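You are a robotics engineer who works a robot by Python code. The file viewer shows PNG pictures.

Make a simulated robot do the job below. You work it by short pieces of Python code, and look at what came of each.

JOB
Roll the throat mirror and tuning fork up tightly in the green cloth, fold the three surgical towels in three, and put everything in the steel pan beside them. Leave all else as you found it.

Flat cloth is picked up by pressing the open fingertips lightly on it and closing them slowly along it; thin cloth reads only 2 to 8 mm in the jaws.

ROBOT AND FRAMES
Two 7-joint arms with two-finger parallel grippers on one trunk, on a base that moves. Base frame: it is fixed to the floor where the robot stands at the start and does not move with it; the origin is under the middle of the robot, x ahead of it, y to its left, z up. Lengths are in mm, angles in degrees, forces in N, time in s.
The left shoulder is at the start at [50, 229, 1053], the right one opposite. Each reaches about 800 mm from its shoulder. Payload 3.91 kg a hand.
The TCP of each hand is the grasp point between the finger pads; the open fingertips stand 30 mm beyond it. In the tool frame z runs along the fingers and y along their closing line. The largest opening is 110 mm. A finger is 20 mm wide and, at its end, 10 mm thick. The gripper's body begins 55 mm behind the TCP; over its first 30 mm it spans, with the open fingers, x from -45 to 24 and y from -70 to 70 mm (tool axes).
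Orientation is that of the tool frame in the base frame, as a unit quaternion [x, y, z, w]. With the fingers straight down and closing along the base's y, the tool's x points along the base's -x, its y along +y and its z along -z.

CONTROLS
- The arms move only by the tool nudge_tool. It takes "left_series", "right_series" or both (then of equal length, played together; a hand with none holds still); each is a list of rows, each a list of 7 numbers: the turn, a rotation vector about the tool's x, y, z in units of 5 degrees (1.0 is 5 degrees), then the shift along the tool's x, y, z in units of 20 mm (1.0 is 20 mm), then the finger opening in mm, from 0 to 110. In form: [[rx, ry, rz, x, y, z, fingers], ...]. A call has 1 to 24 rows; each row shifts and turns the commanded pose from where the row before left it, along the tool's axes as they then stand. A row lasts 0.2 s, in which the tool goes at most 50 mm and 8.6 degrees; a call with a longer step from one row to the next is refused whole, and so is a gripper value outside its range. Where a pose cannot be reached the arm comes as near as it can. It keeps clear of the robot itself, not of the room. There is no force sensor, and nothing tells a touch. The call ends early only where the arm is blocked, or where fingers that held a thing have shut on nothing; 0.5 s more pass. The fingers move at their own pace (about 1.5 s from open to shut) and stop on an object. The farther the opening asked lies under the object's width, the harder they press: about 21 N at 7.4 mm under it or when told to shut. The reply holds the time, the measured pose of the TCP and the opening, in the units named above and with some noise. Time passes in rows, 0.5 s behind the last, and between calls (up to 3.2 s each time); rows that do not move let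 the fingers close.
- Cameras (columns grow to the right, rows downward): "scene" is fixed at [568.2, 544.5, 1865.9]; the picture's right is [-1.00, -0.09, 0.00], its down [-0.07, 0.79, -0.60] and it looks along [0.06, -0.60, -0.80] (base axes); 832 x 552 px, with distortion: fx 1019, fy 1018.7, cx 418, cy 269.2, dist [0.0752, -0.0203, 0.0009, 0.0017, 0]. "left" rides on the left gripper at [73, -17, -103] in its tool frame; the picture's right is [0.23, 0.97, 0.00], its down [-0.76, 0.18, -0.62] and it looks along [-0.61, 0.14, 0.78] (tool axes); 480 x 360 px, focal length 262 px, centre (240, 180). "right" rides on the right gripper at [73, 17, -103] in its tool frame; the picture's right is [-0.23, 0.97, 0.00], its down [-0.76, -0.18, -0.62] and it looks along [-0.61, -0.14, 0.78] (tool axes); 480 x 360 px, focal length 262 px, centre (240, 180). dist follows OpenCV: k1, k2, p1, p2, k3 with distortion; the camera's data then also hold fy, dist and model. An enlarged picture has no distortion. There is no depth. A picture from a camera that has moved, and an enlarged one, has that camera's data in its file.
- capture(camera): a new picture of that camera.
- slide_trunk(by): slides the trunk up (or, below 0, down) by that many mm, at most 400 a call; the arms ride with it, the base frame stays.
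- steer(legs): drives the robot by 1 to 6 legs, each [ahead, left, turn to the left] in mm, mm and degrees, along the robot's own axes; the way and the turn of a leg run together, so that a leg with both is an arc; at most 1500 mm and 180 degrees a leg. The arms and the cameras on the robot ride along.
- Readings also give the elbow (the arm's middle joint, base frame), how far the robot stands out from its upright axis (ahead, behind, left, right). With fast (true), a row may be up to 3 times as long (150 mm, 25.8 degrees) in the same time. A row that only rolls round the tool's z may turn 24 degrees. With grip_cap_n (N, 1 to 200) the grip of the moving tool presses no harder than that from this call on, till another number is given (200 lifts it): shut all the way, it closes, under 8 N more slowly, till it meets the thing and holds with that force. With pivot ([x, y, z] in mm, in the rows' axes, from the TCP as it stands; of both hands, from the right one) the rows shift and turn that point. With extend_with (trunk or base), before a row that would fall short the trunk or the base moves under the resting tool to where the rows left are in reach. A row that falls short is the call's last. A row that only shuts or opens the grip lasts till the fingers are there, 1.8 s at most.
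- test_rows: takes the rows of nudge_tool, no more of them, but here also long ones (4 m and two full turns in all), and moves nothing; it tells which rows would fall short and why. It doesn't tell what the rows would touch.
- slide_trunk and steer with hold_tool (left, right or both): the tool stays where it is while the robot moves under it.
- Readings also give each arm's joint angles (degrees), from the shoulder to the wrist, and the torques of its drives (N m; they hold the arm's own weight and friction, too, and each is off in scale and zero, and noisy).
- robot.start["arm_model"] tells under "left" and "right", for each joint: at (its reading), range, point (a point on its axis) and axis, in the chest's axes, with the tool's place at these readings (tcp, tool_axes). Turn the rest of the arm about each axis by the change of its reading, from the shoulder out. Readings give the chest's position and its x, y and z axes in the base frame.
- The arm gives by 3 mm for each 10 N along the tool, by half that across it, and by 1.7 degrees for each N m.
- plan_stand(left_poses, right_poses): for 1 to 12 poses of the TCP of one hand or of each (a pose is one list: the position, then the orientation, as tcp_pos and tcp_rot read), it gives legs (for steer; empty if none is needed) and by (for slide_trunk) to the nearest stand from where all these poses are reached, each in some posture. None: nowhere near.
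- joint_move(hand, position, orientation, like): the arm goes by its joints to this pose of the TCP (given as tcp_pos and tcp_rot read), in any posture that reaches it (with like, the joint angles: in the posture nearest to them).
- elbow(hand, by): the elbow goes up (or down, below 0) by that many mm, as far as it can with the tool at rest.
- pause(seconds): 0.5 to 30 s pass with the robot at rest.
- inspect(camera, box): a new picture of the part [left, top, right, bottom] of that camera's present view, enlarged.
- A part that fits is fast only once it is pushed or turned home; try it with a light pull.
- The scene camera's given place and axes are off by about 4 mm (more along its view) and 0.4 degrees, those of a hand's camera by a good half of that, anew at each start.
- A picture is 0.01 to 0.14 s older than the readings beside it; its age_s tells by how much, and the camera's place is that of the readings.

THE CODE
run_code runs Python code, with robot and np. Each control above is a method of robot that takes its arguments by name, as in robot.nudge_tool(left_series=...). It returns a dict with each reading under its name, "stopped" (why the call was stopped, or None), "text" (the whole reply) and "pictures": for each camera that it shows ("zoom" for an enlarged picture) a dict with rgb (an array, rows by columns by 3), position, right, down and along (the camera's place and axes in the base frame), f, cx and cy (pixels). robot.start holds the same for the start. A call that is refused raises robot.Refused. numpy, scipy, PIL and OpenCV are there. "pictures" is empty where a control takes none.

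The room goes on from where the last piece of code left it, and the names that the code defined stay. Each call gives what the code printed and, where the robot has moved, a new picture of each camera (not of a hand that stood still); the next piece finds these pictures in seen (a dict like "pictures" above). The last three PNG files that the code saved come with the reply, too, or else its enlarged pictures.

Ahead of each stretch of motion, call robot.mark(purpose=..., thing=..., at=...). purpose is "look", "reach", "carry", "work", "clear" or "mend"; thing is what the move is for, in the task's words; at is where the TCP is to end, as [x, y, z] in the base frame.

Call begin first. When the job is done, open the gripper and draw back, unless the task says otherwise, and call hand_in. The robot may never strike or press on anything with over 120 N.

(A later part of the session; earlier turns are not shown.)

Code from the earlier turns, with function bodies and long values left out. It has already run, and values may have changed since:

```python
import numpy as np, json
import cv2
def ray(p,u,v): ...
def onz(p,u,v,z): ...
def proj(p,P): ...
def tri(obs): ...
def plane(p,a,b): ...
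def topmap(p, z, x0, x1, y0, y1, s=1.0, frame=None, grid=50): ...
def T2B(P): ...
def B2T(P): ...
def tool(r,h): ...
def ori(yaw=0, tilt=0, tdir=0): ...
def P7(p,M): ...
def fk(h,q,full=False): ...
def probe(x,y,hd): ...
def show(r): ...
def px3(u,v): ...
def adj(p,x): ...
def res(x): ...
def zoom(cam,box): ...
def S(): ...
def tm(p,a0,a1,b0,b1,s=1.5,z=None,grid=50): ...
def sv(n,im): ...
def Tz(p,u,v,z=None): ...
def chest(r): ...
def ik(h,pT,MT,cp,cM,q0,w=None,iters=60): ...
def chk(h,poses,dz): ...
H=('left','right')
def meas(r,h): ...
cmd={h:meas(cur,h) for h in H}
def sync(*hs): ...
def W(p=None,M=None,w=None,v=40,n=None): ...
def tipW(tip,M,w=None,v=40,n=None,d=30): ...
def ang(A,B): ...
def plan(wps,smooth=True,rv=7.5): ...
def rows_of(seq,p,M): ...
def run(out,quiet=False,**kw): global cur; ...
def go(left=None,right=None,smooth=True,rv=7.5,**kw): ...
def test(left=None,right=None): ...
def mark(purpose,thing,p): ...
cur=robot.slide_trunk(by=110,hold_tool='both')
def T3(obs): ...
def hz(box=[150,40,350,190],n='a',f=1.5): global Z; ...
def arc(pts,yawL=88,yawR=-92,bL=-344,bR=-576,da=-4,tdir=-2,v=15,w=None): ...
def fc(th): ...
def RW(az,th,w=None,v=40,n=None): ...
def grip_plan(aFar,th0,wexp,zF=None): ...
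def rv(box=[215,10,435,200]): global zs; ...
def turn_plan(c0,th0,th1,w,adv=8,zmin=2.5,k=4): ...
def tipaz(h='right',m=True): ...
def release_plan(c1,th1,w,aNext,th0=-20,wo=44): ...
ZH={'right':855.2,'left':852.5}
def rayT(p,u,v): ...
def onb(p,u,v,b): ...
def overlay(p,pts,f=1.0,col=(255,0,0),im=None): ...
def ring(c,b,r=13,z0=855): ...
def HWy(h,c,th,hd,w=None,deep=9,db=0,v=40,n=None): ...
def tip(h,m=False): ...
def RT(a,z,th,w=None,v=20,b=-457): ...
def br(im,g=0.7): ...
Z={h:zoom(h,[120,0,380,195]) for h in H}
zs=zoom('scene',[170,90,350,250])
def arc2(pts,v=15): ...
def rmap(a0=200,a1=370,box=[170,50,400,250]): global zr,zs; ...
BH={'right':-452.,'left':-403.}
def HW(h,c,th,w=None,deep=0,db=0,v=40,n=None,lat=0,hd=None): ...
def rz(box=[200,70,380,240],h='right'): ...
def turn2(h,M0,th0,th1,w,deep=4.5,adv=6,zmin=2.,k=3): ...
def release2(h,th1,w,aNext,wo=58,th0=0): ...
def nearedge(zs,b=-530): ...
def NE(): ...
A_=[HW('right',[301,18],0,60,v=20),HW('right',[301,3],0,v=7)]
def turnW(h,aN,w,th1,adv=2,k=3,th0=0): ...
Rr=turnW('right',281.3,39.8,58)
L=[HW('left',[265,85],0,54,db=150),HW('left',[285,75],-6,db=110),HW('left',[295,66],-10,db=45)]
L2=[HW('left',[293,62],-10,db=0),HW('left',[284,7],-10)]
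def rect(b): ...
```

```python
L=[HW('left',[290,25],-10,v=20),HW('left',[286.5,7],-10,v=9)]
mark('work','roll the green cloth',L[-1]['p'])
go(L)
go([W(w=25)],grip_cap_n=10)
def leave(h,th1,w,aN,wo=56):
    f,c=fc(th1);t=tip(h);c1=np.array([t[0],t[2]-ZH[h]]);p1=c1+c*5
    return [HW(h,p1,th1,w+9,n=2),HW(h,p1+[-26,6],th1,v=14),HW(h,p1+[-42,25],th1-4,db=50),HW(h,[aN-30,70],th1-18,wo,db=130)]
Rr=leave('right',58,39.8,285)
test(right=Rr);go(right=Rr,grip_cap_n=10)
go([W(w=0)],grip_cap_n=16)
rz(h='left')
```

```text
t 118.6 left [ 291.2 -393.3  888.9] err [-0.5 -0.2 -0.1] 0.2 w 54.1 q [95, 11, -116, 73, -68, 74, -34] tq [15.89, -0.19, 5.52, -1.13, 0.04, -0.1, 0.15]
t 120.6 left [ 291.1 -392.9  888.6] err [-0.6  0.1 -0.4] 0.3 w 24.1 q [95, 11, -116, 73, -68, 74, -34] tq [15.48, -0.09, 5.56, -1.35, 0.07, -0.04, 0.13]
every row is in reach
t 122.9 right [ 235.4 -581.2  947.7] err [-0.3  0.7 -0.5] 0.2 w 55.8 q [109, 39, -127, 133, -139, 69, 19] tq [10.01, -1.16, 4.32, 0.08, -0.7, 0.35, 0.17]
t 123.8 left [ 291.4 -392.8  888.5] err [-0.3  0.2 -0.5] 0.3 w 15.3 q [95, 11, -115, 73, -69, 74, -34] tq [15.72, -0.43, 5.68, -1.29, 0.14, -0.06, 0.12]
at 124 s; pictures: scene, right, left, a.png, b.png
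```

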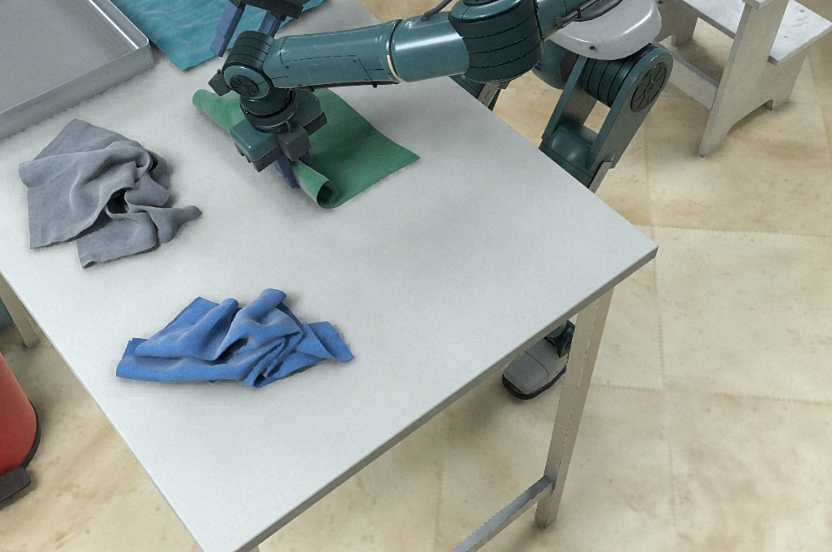

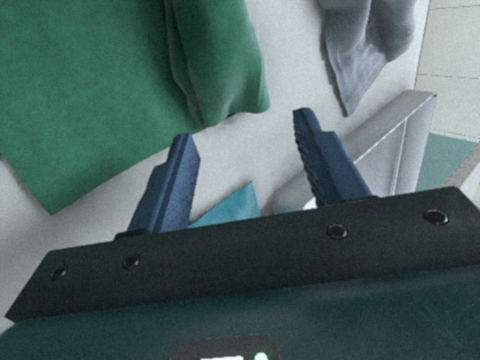

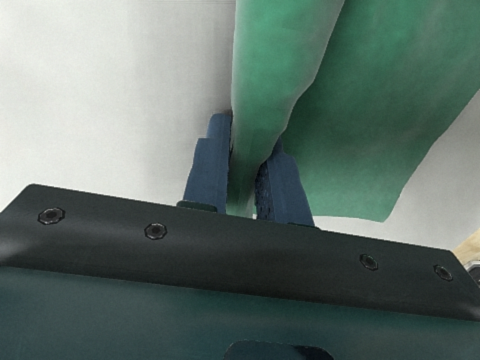

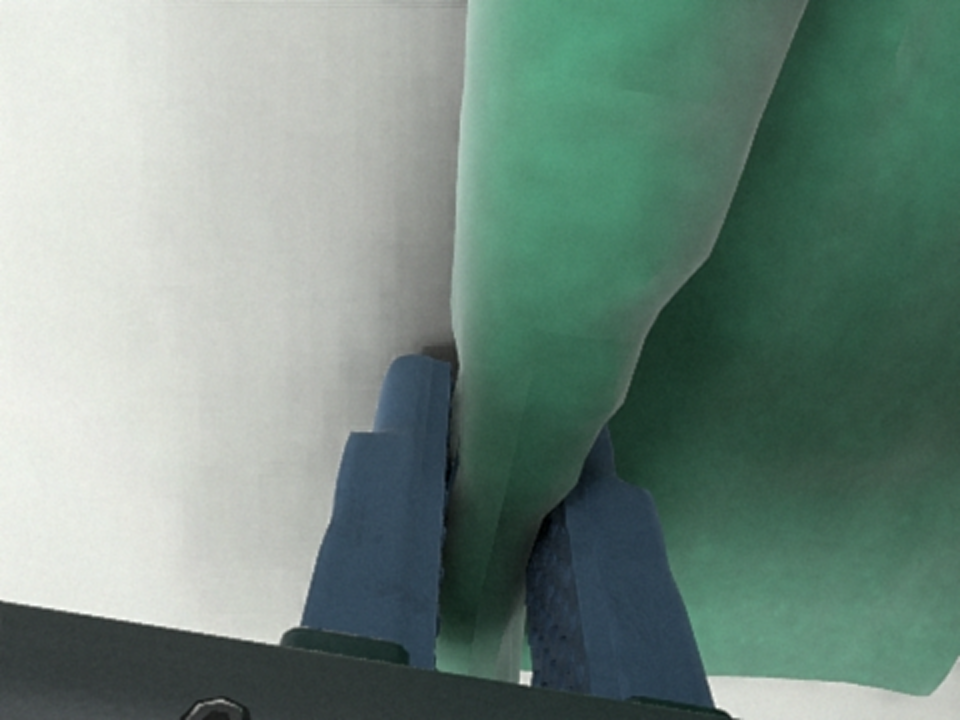

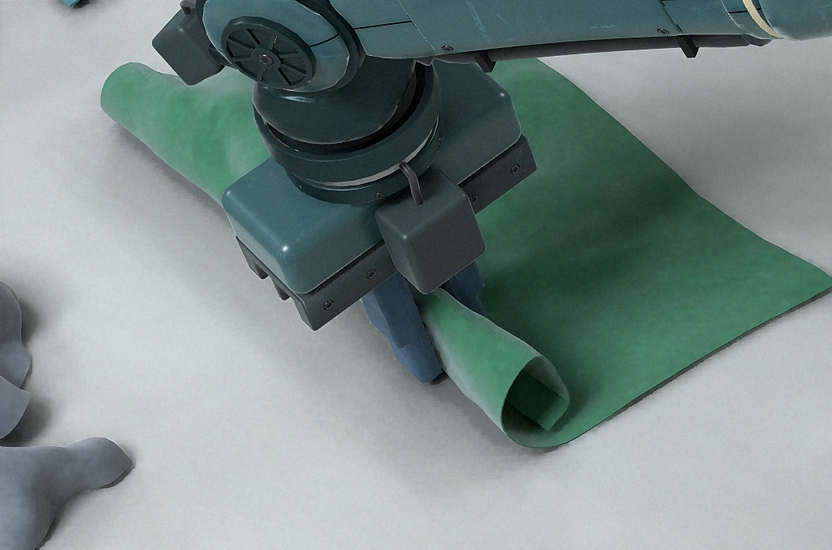

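```python
def turnT(h,c0,th0,th1,w,adv=5,k=3):
    out=[]
    for i in range(1,k+1):
        u=i/k;th=th0+(th1-th0)*u
        out.append(HW(h,[c0[0]-adv*u,max(c0[1]+.5,2.3+(w/2+9)*np.sin(np.radians(th)))],th))
    return out
BH['right']=-456.
L=turnT('left',[286.5,7],-10,58,15.3)+[W()]
Rr=[HW('right',[260,75],20,58,db=150),HW('right',[272,68],0,db=120),HW('right',[276,62],-8,db=50),HW('right',[276,56],-8)]
test(L+[W()],Rr+[HW('right',[270,5],-8)])
mark('work','roll the green cloth',L[2]['p'])
go(L,Rr,rv=8.3)
zr=zoom('right',[80,0,400,240]);zs=zoom('scene',[170,50,400,250])
sv('a',tm(zr,200,350,-620,-380,4,grid=10,z=878));sv('b',zs['rgb'])
```

```text
every row is in reach
t 126.6 left [ 255.6 -392.2  884.3] err [-0.4  0.5 -0.5] 0.3 w 15.3 q [98, 6, -135, 117, -156, 83, 48] tq [13.5, 0.12, 4.86, -0.04, -0.68, 0.58, 0.13]
t 126.6 right [ 279.7 -455.1  940.6] err [-0.4  0.9 -0.3] 0.4 w 58.8 q [101, 11, -112, 78, -68, 77, -28] tq [14.37, 0.64, 4.77, -1.16, -0.15, 0.05, 0.08]
at 127 s; pictures: scene, right, left, a.png, b.png
```

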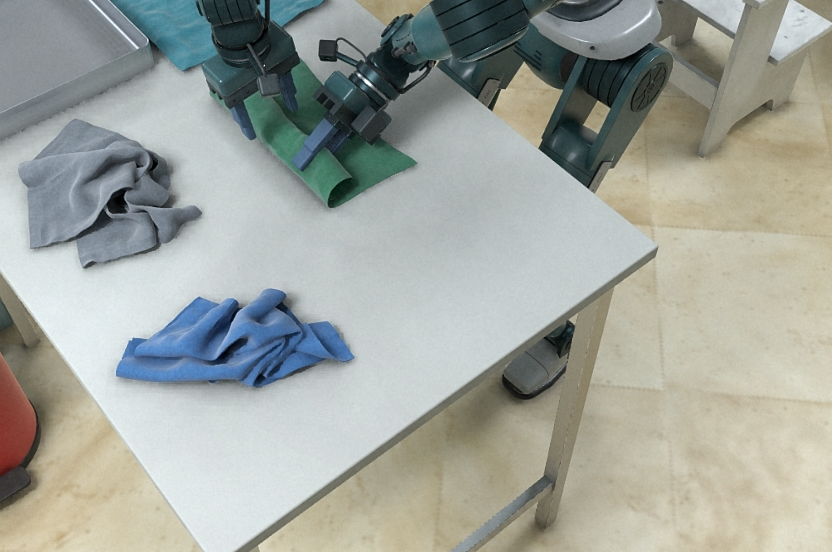

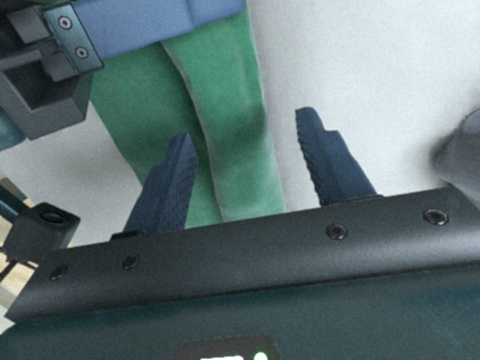

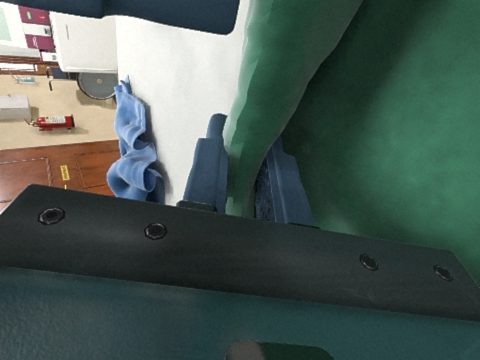

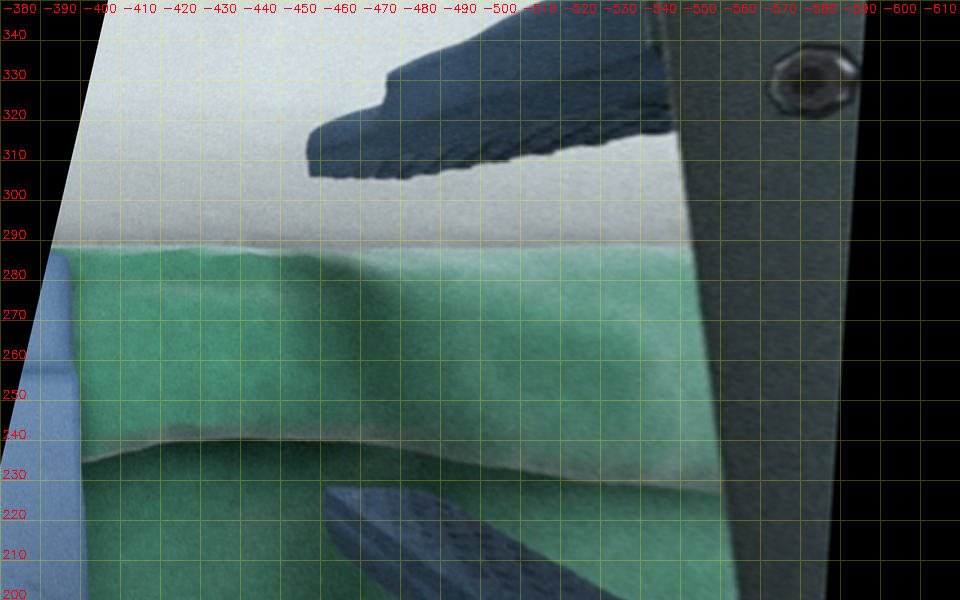

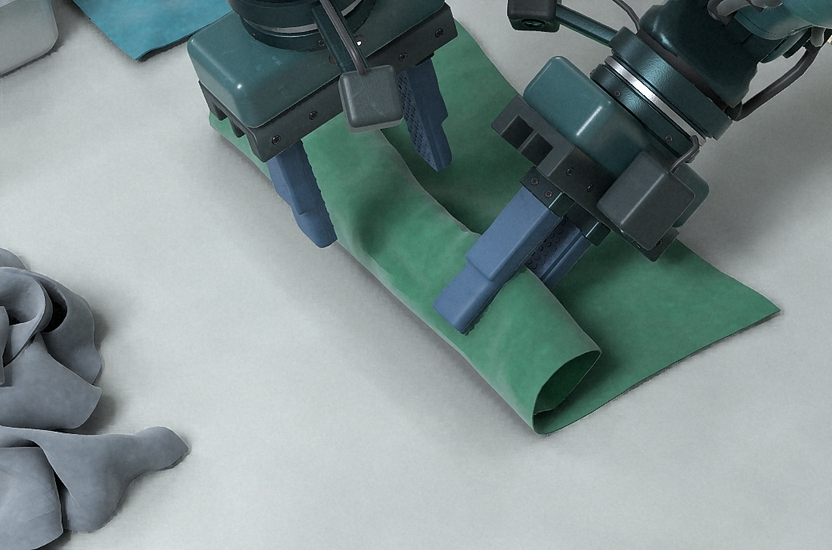

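```python
Rr=[HW('right',[263,25],-3,v=20),HW('right',[261.5,3.2],-2,v=8)]
mark('work','roll the green cloth',Rr[-1]['p'])
test(right=Rr);go(right=Rr,quiet=True)
f_,c_=fc(58);t=tip('left');p1=np.array([t[0],t[2]-ZH['left']])+c_*4.5
L=[HW('left',p1,58,24,n=2),HW('left',p1+[-46,0],54,v=20),HW('left',[200,26],46,0,db=-22),HW('left',[188,18],40,db=-50)]
test(L+[HW('left',[188,5],40,db=-50)],[W()]*5);go(L,rv=8.3)
zr=zoom('right',[80,0,400,240]);zs=zoom('scene',[170,50,430,250])
sv('a',tm(zr,140,350,-620,-380,3.5,grid=10,z=862));sv('b',zs['rgb']);sv('c',tm(zs,120,350,-620,-290,3,grid=20))
```

```text
every row is in reach
every row is in reach
t 130.1 left [ 167.8 -442.9  893.1] err [-0.9 -0.  -0.4] 0.3 w 0.0 q [98, 1, -122, 122, -134, 84, 42] tq [11.1, -0.41, 4.99, 0.24, -0.63, 0.42, 0.18]
at 130 s; pictures: scene, right, left, a.png, b.png, c.png
```

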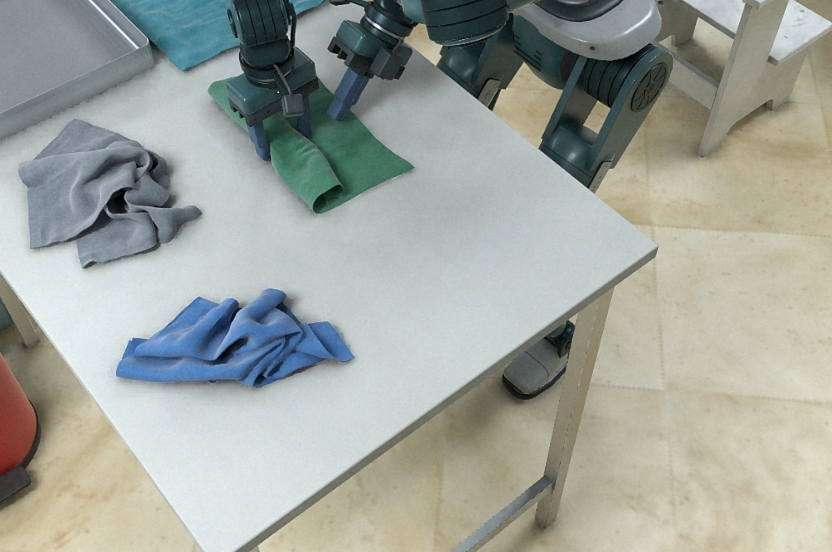

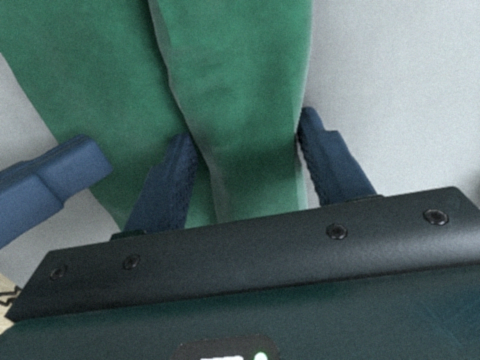

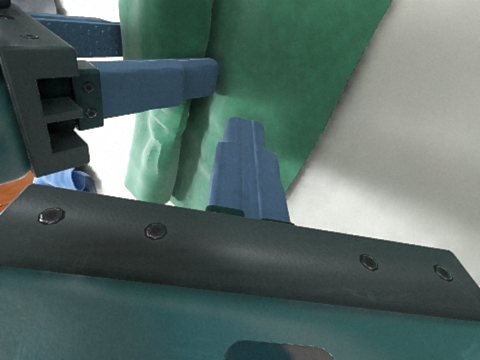

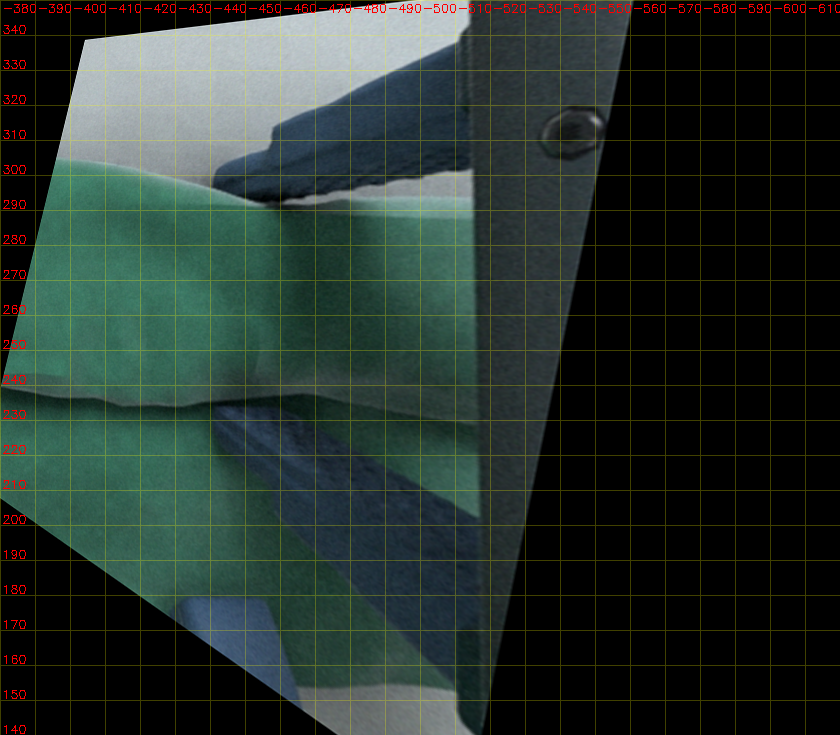

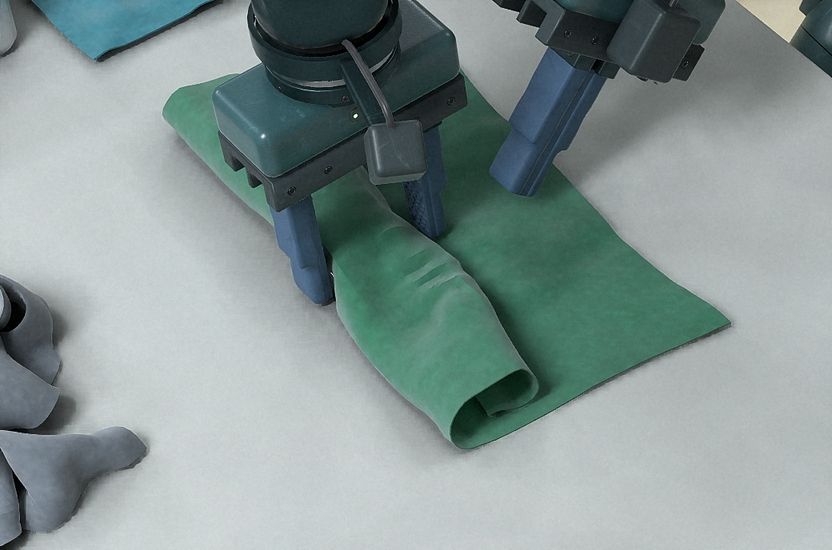

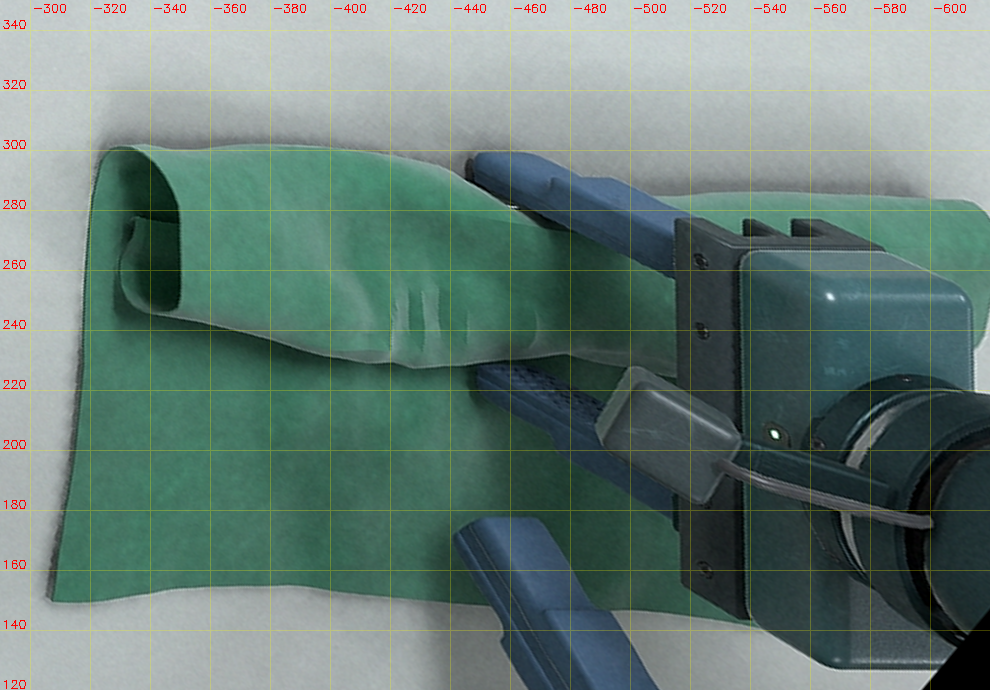

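```python
mark('work','tighten the roll in the green cloth',[305,-452,888])
go([HW('left',[186,9],40,db=-50,v=8),HW('left',[186,3.2],40,db=-50,v=3)],[HW('right',[268,3.2],0,72),HW('right',[277,3.2],0,90)])
go(right=[HW('right',[305,3.2],0,v=6)])
def look2():
    global zs,zr
    zr=zoom('right',[40,0,440,260]);zs=zoom('scene',[170,50,430,250])
    sv('b',zs['rgb']);sv('a',np.hstack([tm(zs,120,370,-620,-290,2.6,grid=20),tm(zr,120,370,-560,-380,2.6,grid=20,z=862)]))
look2();print(cur['left_tcp_pos'],meas(cur,'left')[0]-cmd['left'][0])
```

```text
t 131.2 left [ 166.9 -442.6  880.6] err [0.2 0.2 1.9] 0.5 w 0.0 q [96, 0, -123, 121, -136, 84, 43] tq [9.64, -1.04, 3.8, 0.44, -0.04, -0.15, 0.18]
t 131.2 right [ 276.7 -455.6  888.8] err [-0.3  0.4  0.4] 0.4 w 90.0 q [98, 12, -117, 85, -79, 66, -21] tq [13.4, -0.24, 5.03, -1.42, -0.12, 0.15, 0.05]
t 132.6 right [ 305.  -455.9  888.8] err [-0.   0.1  0.4] 0.3 w 90.0 q [96, 10, -116, 77, -78, 68, -26] tq [14.34, -0.15, 4.73, -1.83, -0.27, 0.05, 0.02]
[765.0, -493.1, 880.6] [0.08938371 0.11216503 1.91866671]
at 133 s; pictures: scene, right, left, b.png, a.png
```

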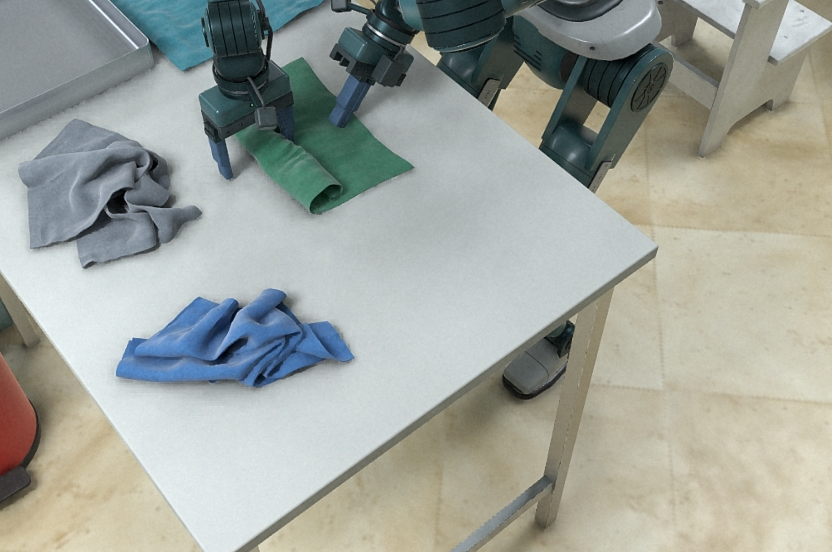

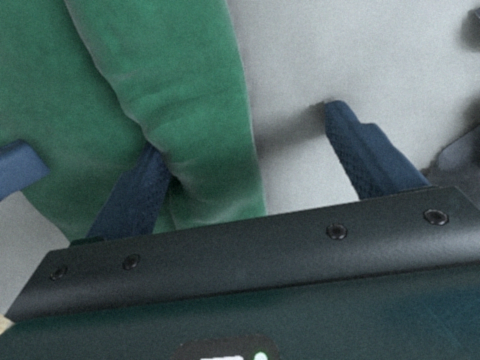

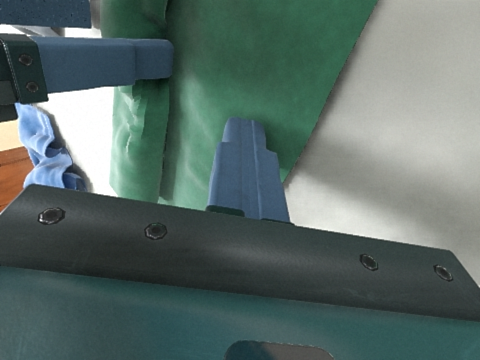

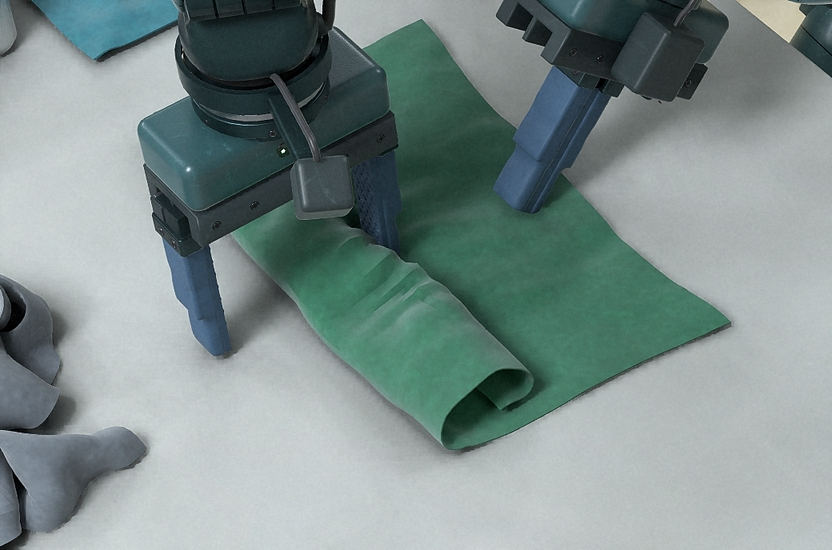

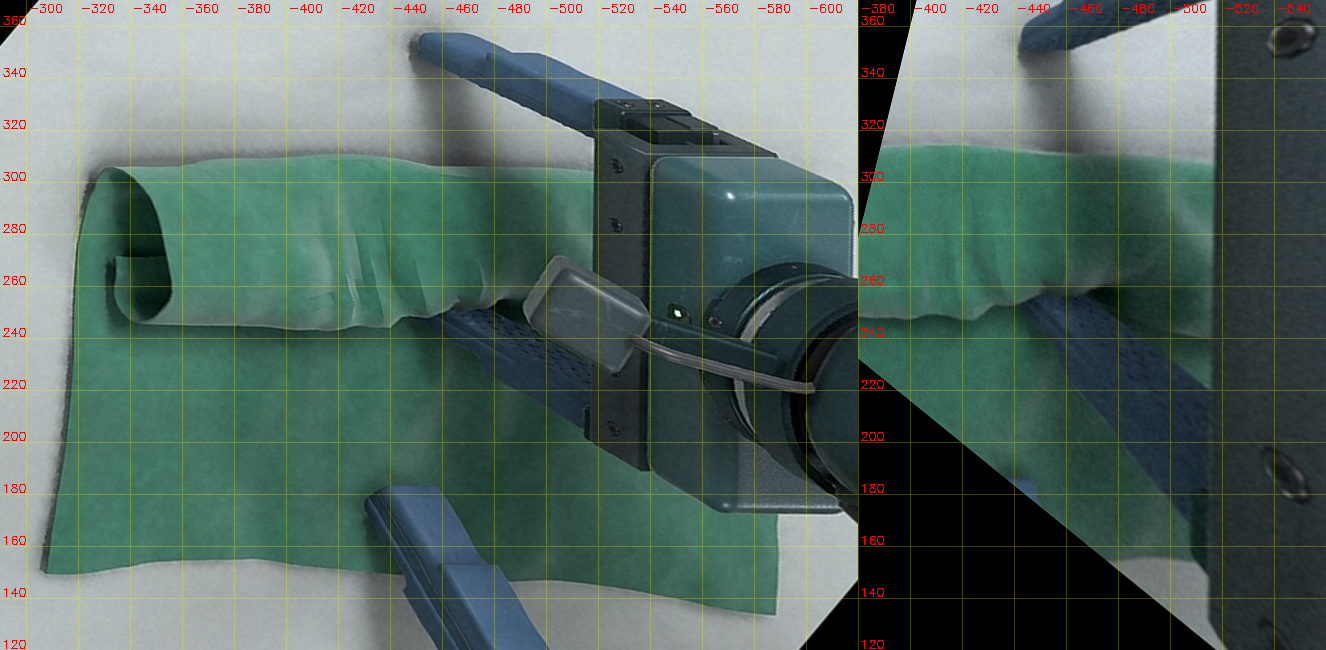

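```python
mark('work','tighten the roll in the green cloth',[330,-456,888])
go(right=[HW('right',[309,2.6],0,80,v=5),HW('right',[328,2.6],0,v=5)])
look2();print(meas(cur,'left')[0]-cmd['left'][0],cur['left_joint torques'])
```

```text
t 134.3 right [ 326.8 -456.1  888.5] err [-1.2 -0.1  0.7] 0.1 w 79.7 q [95, 8, -115, 70, -76, 69, -32] tq [14.69, -0.02, 4.48, -2.36, -0.63, -0.18, 0.06]
[0.72577981 0.04145435 1.91866671] [9.45, -0.89, 3.94, 1.03, 0.16, -0.28, 0.17]
at 134 s; pictures: scene, right, b.png, a.png
```

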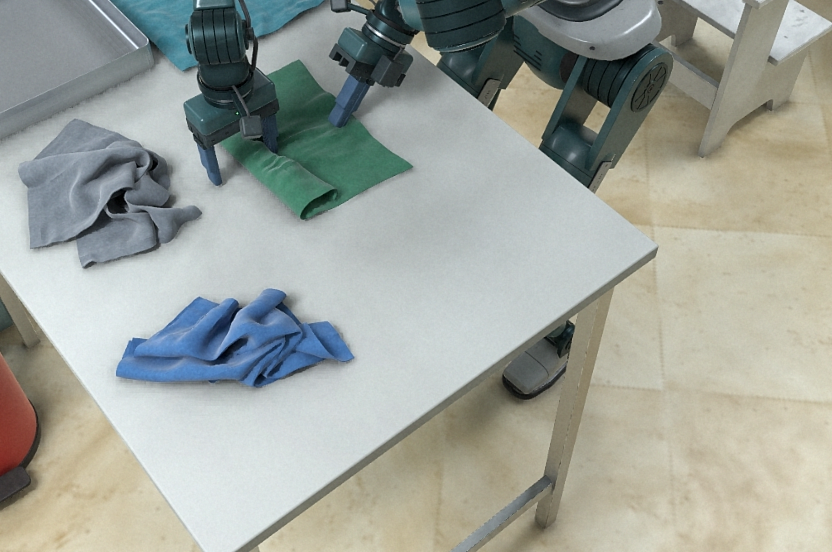

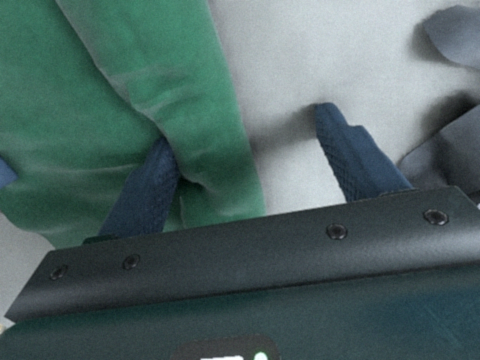

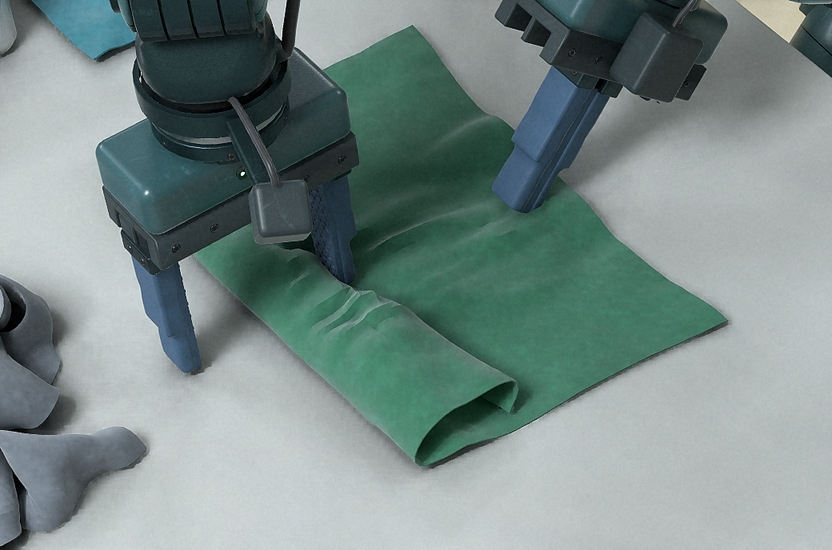

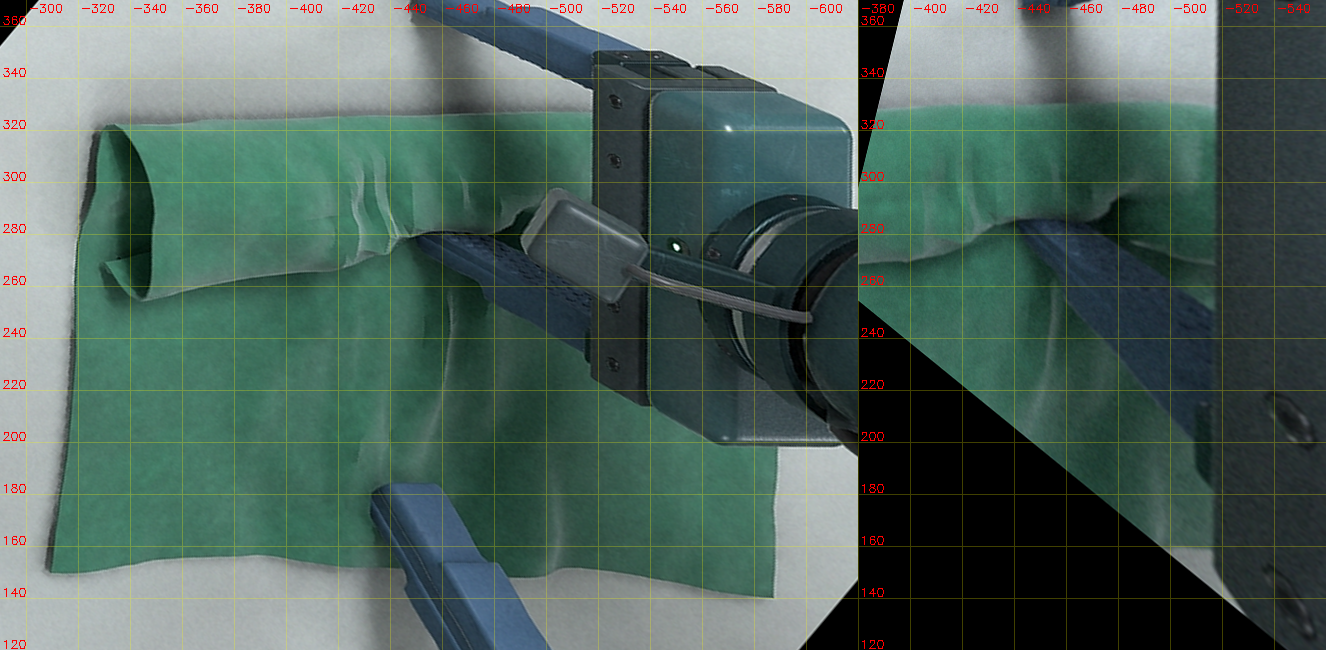

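```python
mark('mend','green cloth',[85,-443,880])
go(right=[HW('right',[322,4],0,60,v=6),HW('right',[318,45],0,40,v=25),HW('right',[250,70],0,28,db=125)],quiet=True)
L=[HW('left',[160,2.2],30,db=-50,v=14),HW('left',[125,0.4],18,db=-50,v=14),HW('left',[88,-0.8],8,db=-50,v=14)]
test(L);go(L)
L=[HW('left',[88,25],6,db=-50,v=20),HW('left',[150,55],0,28,db=50)]
Rr=[HW('right',[220,65],0,28,db=125),HW('right',[175,55],0,28,db=122)]
test(L,Rr);go(L,Rr)
PP={h:robot.capture(camera=h)['pictures'][h] for h in H}
sv('a',np.hstack([tm(PP['left'],100,260,-420,-290,4,grid=10,z=864),tm(PP['right'],100,260,-630,-500,4,grid=10,z=864)]))
zs=zoom('scene',[220,20,480,220]);sv('b',zs['rgb'])
```

```text
every row is in reach
t 139.0 left [  84.8 -442.3  882.4] err [1.  0.7 1. ] 0.2 w 0.0 q [94, 7, -112, 122, -106, 73, 28] tq [9.59, -1.44, 4.94, 0.26, 0.04, -0.22, 0.1]
every row is in reach
t 140.7 left [ 150.2 -342.1  937.3] err [ 0.2  0.9 -0.2] 0.1 w 27.9 q [100, 33, -107, 122, -90, 75, -2] tq [12.12, -1.33, 5.92, -0.29, 0.09, -0.08, 0.12]
t 140.7 right [ 174.8 -577.7  939.4] err [-0.2  0.3 -0.8] 0.4 w 27.8 q [112, 39, -121, 122, -85, 67, -13] tq [10.88, -1.68, 4.36, -0.77, -0.09, 0.15, 0.14]
at 141 s; pictures: scene, right, left, a.png, b.png
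```

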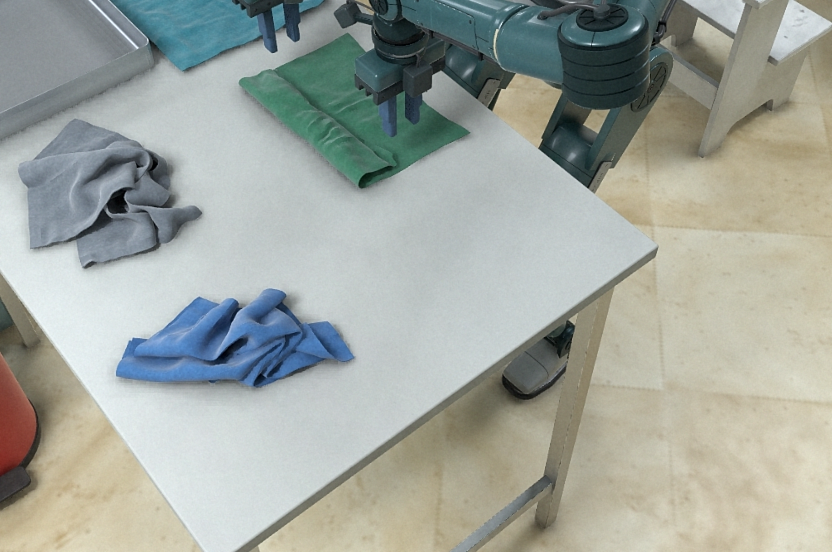

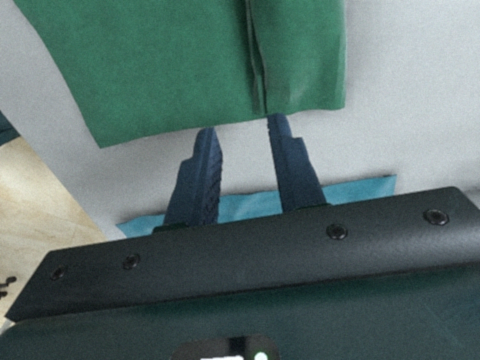

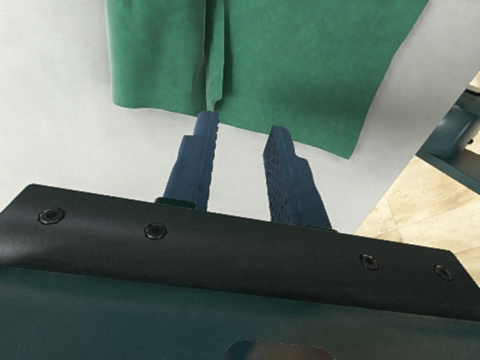

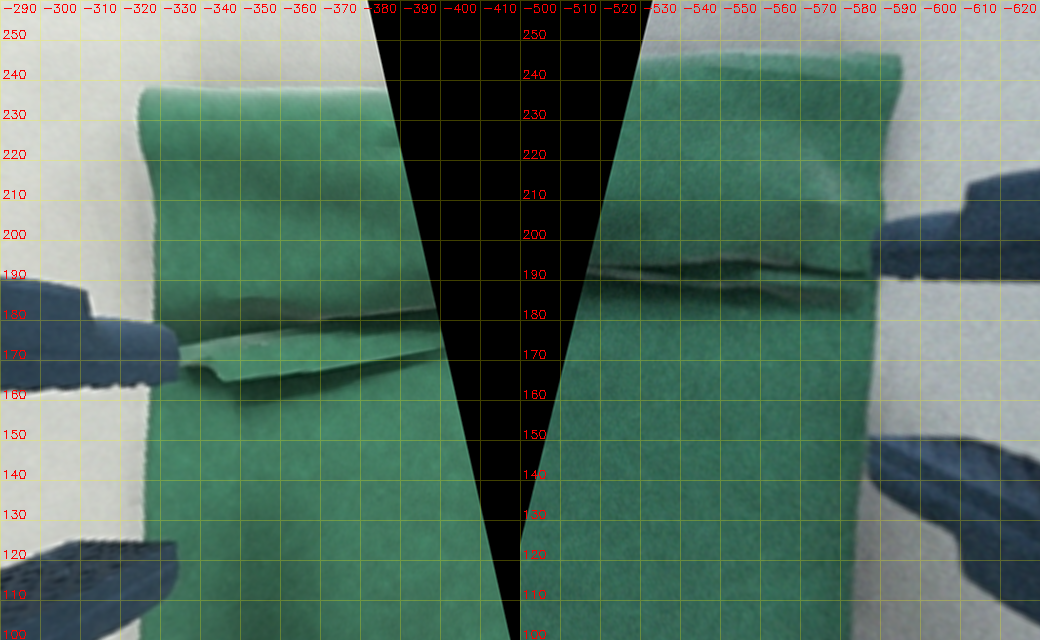

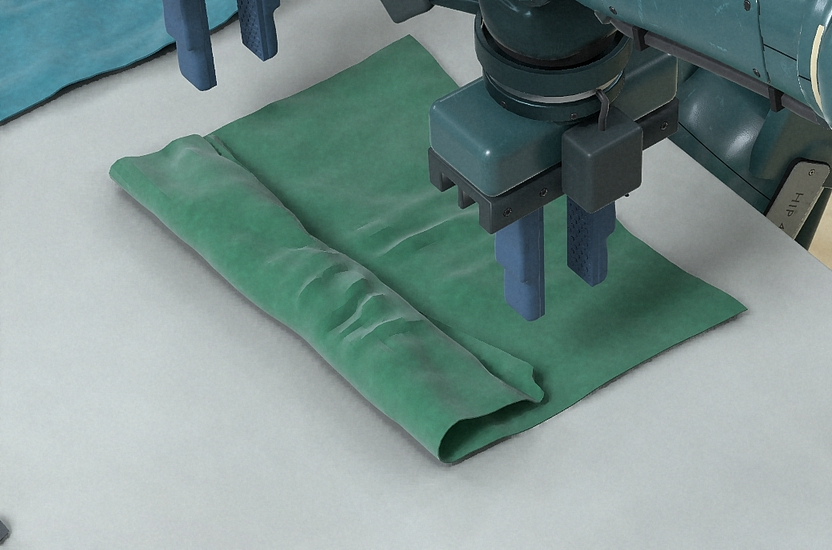

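```python
import inspect as _i
show(cur)
zs=zoom('scene',[170,50,430,250]);sv('b',zs['rgb'])
zl=robot.capture(camera='left')['pictures']['left'];zr=robot.capture(camera='right')['pictures']['right']
sv('a',np.hstack([cv2.resize(x['rgb'],None,fx=1.8,fy=1.8,interpolation=cv2.INTER_CUBIC) for x in (zl,zr)]))
sv('c',S()['rgb'])
```

```text
t 140.7 stopped None
left [ 150.2 -342.1  937.3] z-axis [ 0. -0. -1.] x-axis [-0.01 -1.    0.  ] w 27.9 q [99.7, 32.7, -107.4, 122.5, -89.7, 75.3, -1.7]
right [ 174.8 -577.7  939.4] z-axis [ 0.01 -0.   -1.  ] x-axis [ 0.01  1.   -0.  ] w 27.8 q [111.5, 38.8, -121.3, 121.5, -84.6, 66.8, -12.7]
base [-198.1 -430.5] 44.7 chest z 1163.0
at 141 s; pictures: b.png, a.png, c.png
```

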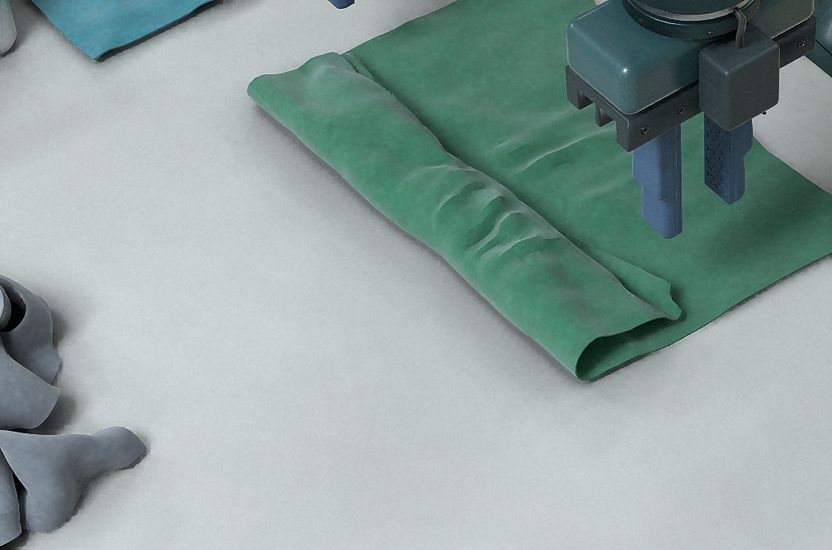

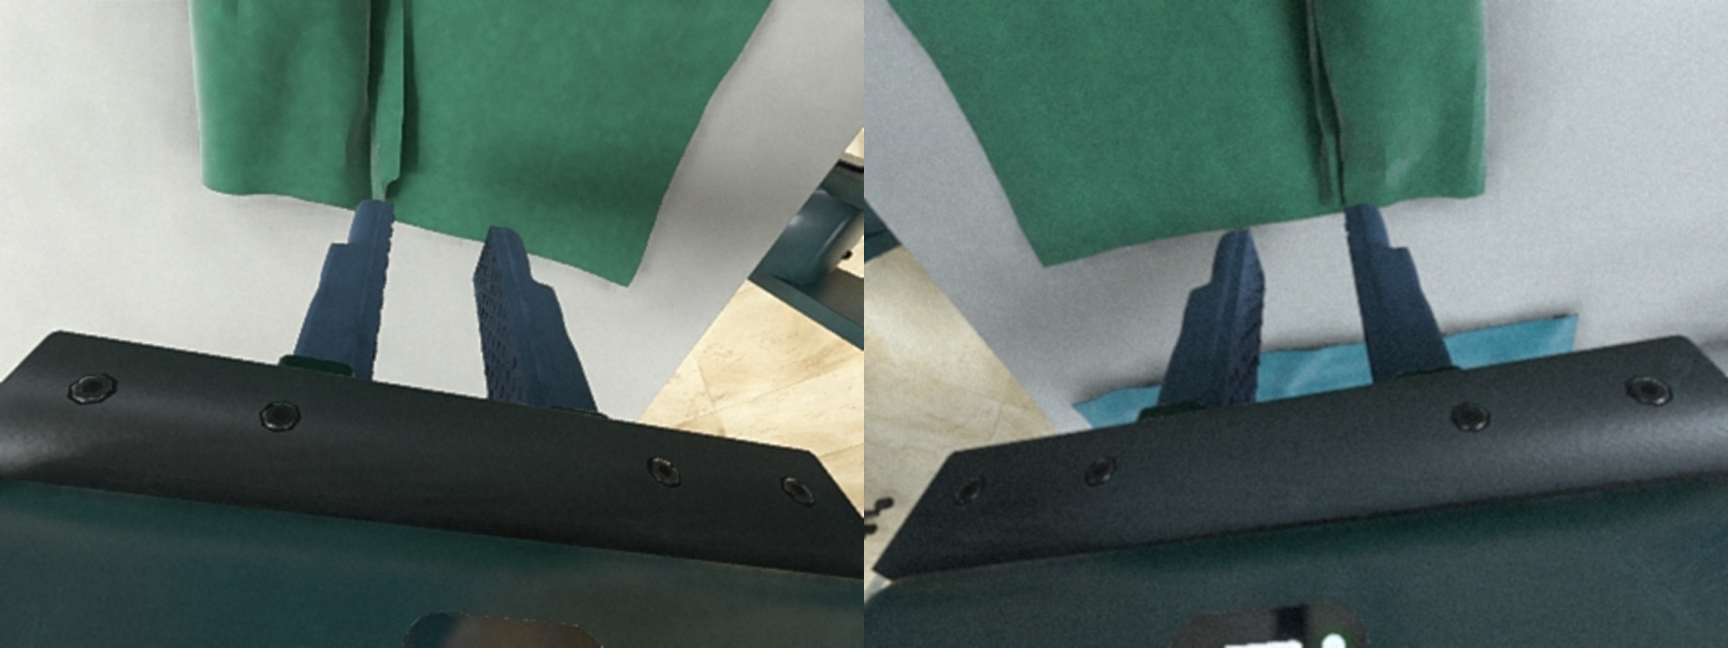

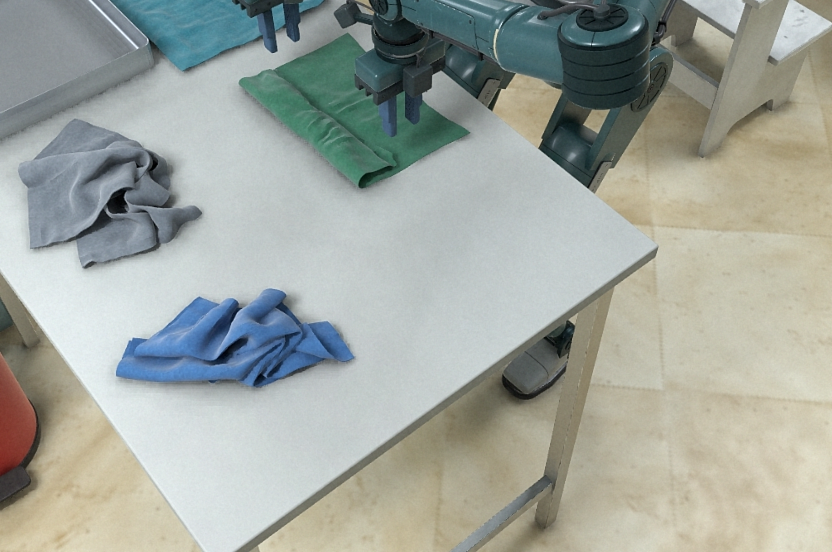

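```python
am=robot.start['arm_model']
for h in H:
    print(h,{k:(v if k!='joints' else None) for k,v in am[h].items()} if isinstance(am[h],dict) else am[h])
    if isinstance(am[h],dict) and 'joints' in am[h]:
        for j in am[h]['joints']: print(j)
zl=zoom('left',[90,0,390,200]);zr=zoom('right',[80,0,380,200])
sv('a',np.hstack([tm(zl,120,260,-440,-310,4,grid=20,z=860),tm(zr,120,260,-610,-480,4,grid=20,z=860)]))
sv('b',np.hstack([zl['rgb'],zr['rgb']]))
sv('c',tm(zs,120,260,-610,-310,4,grid=20,z=860))
```

```text
left {'at': [135.47, 36.98, -104.28, 100.46, -52.4, 97.26, -118.72], 'range': [[-66.0, 170.0], [-23.0, 147.0], [-147.0, 147.0], [2.0, 144.0], [-164.0, 164.0], [-115.0, 115.0], [-172.0, 172.0]], 'point': [[50.0, 164.6, 0.0], [50.0, 229.0, 0.0], [102.1, 284.9, 53.0], [235.4, 400.0, 181.4], [293.9, 325.4, 206.5], [390.5, 147.8, 234.0], [390.7, 147.4, 179.0]], 'axis': [[0.0, -1.0, 0.0], [-0.7129, 0.0, 0.7013], [-0.5602, -0.6015, -0.5695], [0.5868, 0.1971, -0.7854], [-0.4732, 0.8705, -0.1351], [0.8786, 0.4775, -0.0006], [-0.0037, 0.0081, 1.0]], 'slides': [False, False, False, False, False, False, False], 'tcp': [391.2, 146.3, 44.0], 'tool_axes': [[-1.0, 0.0035, -0.0037], [0.0035, 1.0, -0.0081], [0.0037, -0.0081, -1.0]]}
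right {'at': [109.9, 46.42, -88.14, 115.41, -70.89, 98.93, -109.41], 'range': [[-66.0, 170.0], [-23.0, 147.0], [-147.0, 147.0], [2.0, 144.0], [-164.0, 164.0], [-115.0, 115.0], [-172.0, 172.0]], 'point': [[50.0, -164.6, 0.0], [50.0, -229.0, 0.0], [110.3, -296.4, 21.8], [264.3, -439.8, 78.3], [313.2, -357.4, 99.2], [379.9, -167.0, 129.7], [380.1, -167.5, 74.7]], 'axis': [[0.0, -1.0, 0.0], [0.3403, 0.0, -0.9403], [0.6482, -0.7245, 0.2346], [-0.3622, -0.0223, 0.9318], [0.3269, 0.9332, 0.1495], [-0.9434, 0.3317, -0.0074], [0.005, -0.008, -1.0]], 'slides': [False, False, False, False, False, False, False], 'tcp': [380.8, -168.6, -60.3], 'tool_axes': [[-1.0, -0.0007, -0.005], [-0.0007, 1.0, -0.008], [0.005, -0.008, -1.0]]}
at 141 s; pictures: a.png, b.png, c.png
```

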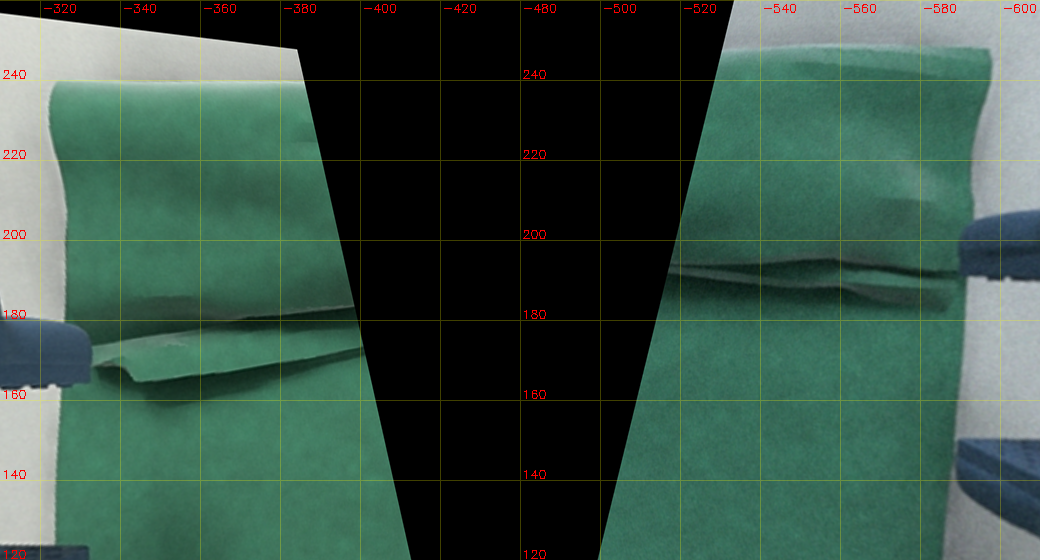

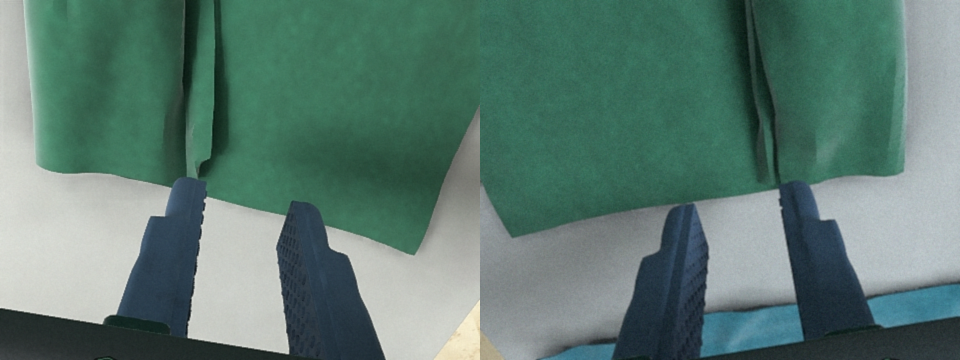

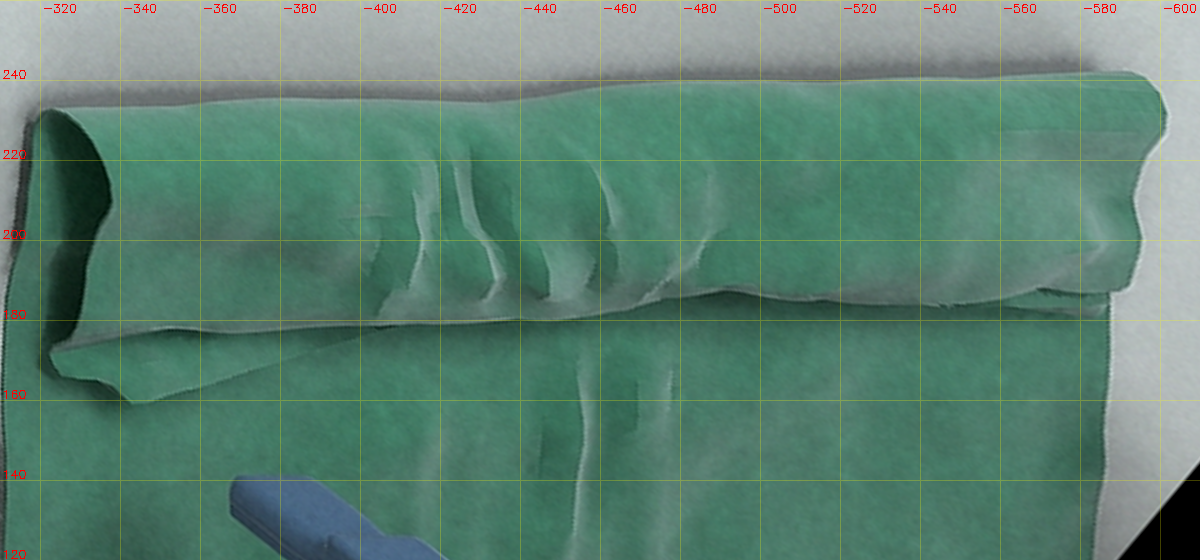

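```python
ML=ori(89.5);MR=ori(-90.5)
mark('mend','green cloth',[176,-347,885])
go(left=[tipW([175,-346,880],ML,28,v=25),tipW([176,-347,855.3],ML,v=12)],
   right=[tipW([192,-576,883],MR,28,v=25),tipW([193,-576,858],MR,v=12)],grip_cap_n=200)
hz()
rv([170,50,430,250])
```

```text
t 142.1 left [ 176.1 -346.6  885. ] err [ 0.1  0.4 -0.3] 0.3 w 27.9 q [94, 29, -112, 115, -95, 71, -5] tq [12.11, -0.36, 5.68, 0.07, -0.04, -0.18, 0.11]
t 142.1 right [ 192.8 -575.7  887.6] err [-0.2  0.3 -0.4] 0.3 w 27.8 q [104, 36, -124, 115, -90, 62, -13] tq [11.53, -0.25, 4.16, -0.69, -0.25, -0.01, 0.03]
at 142 s; pictures: scene, right, left, a.png, b.png
```

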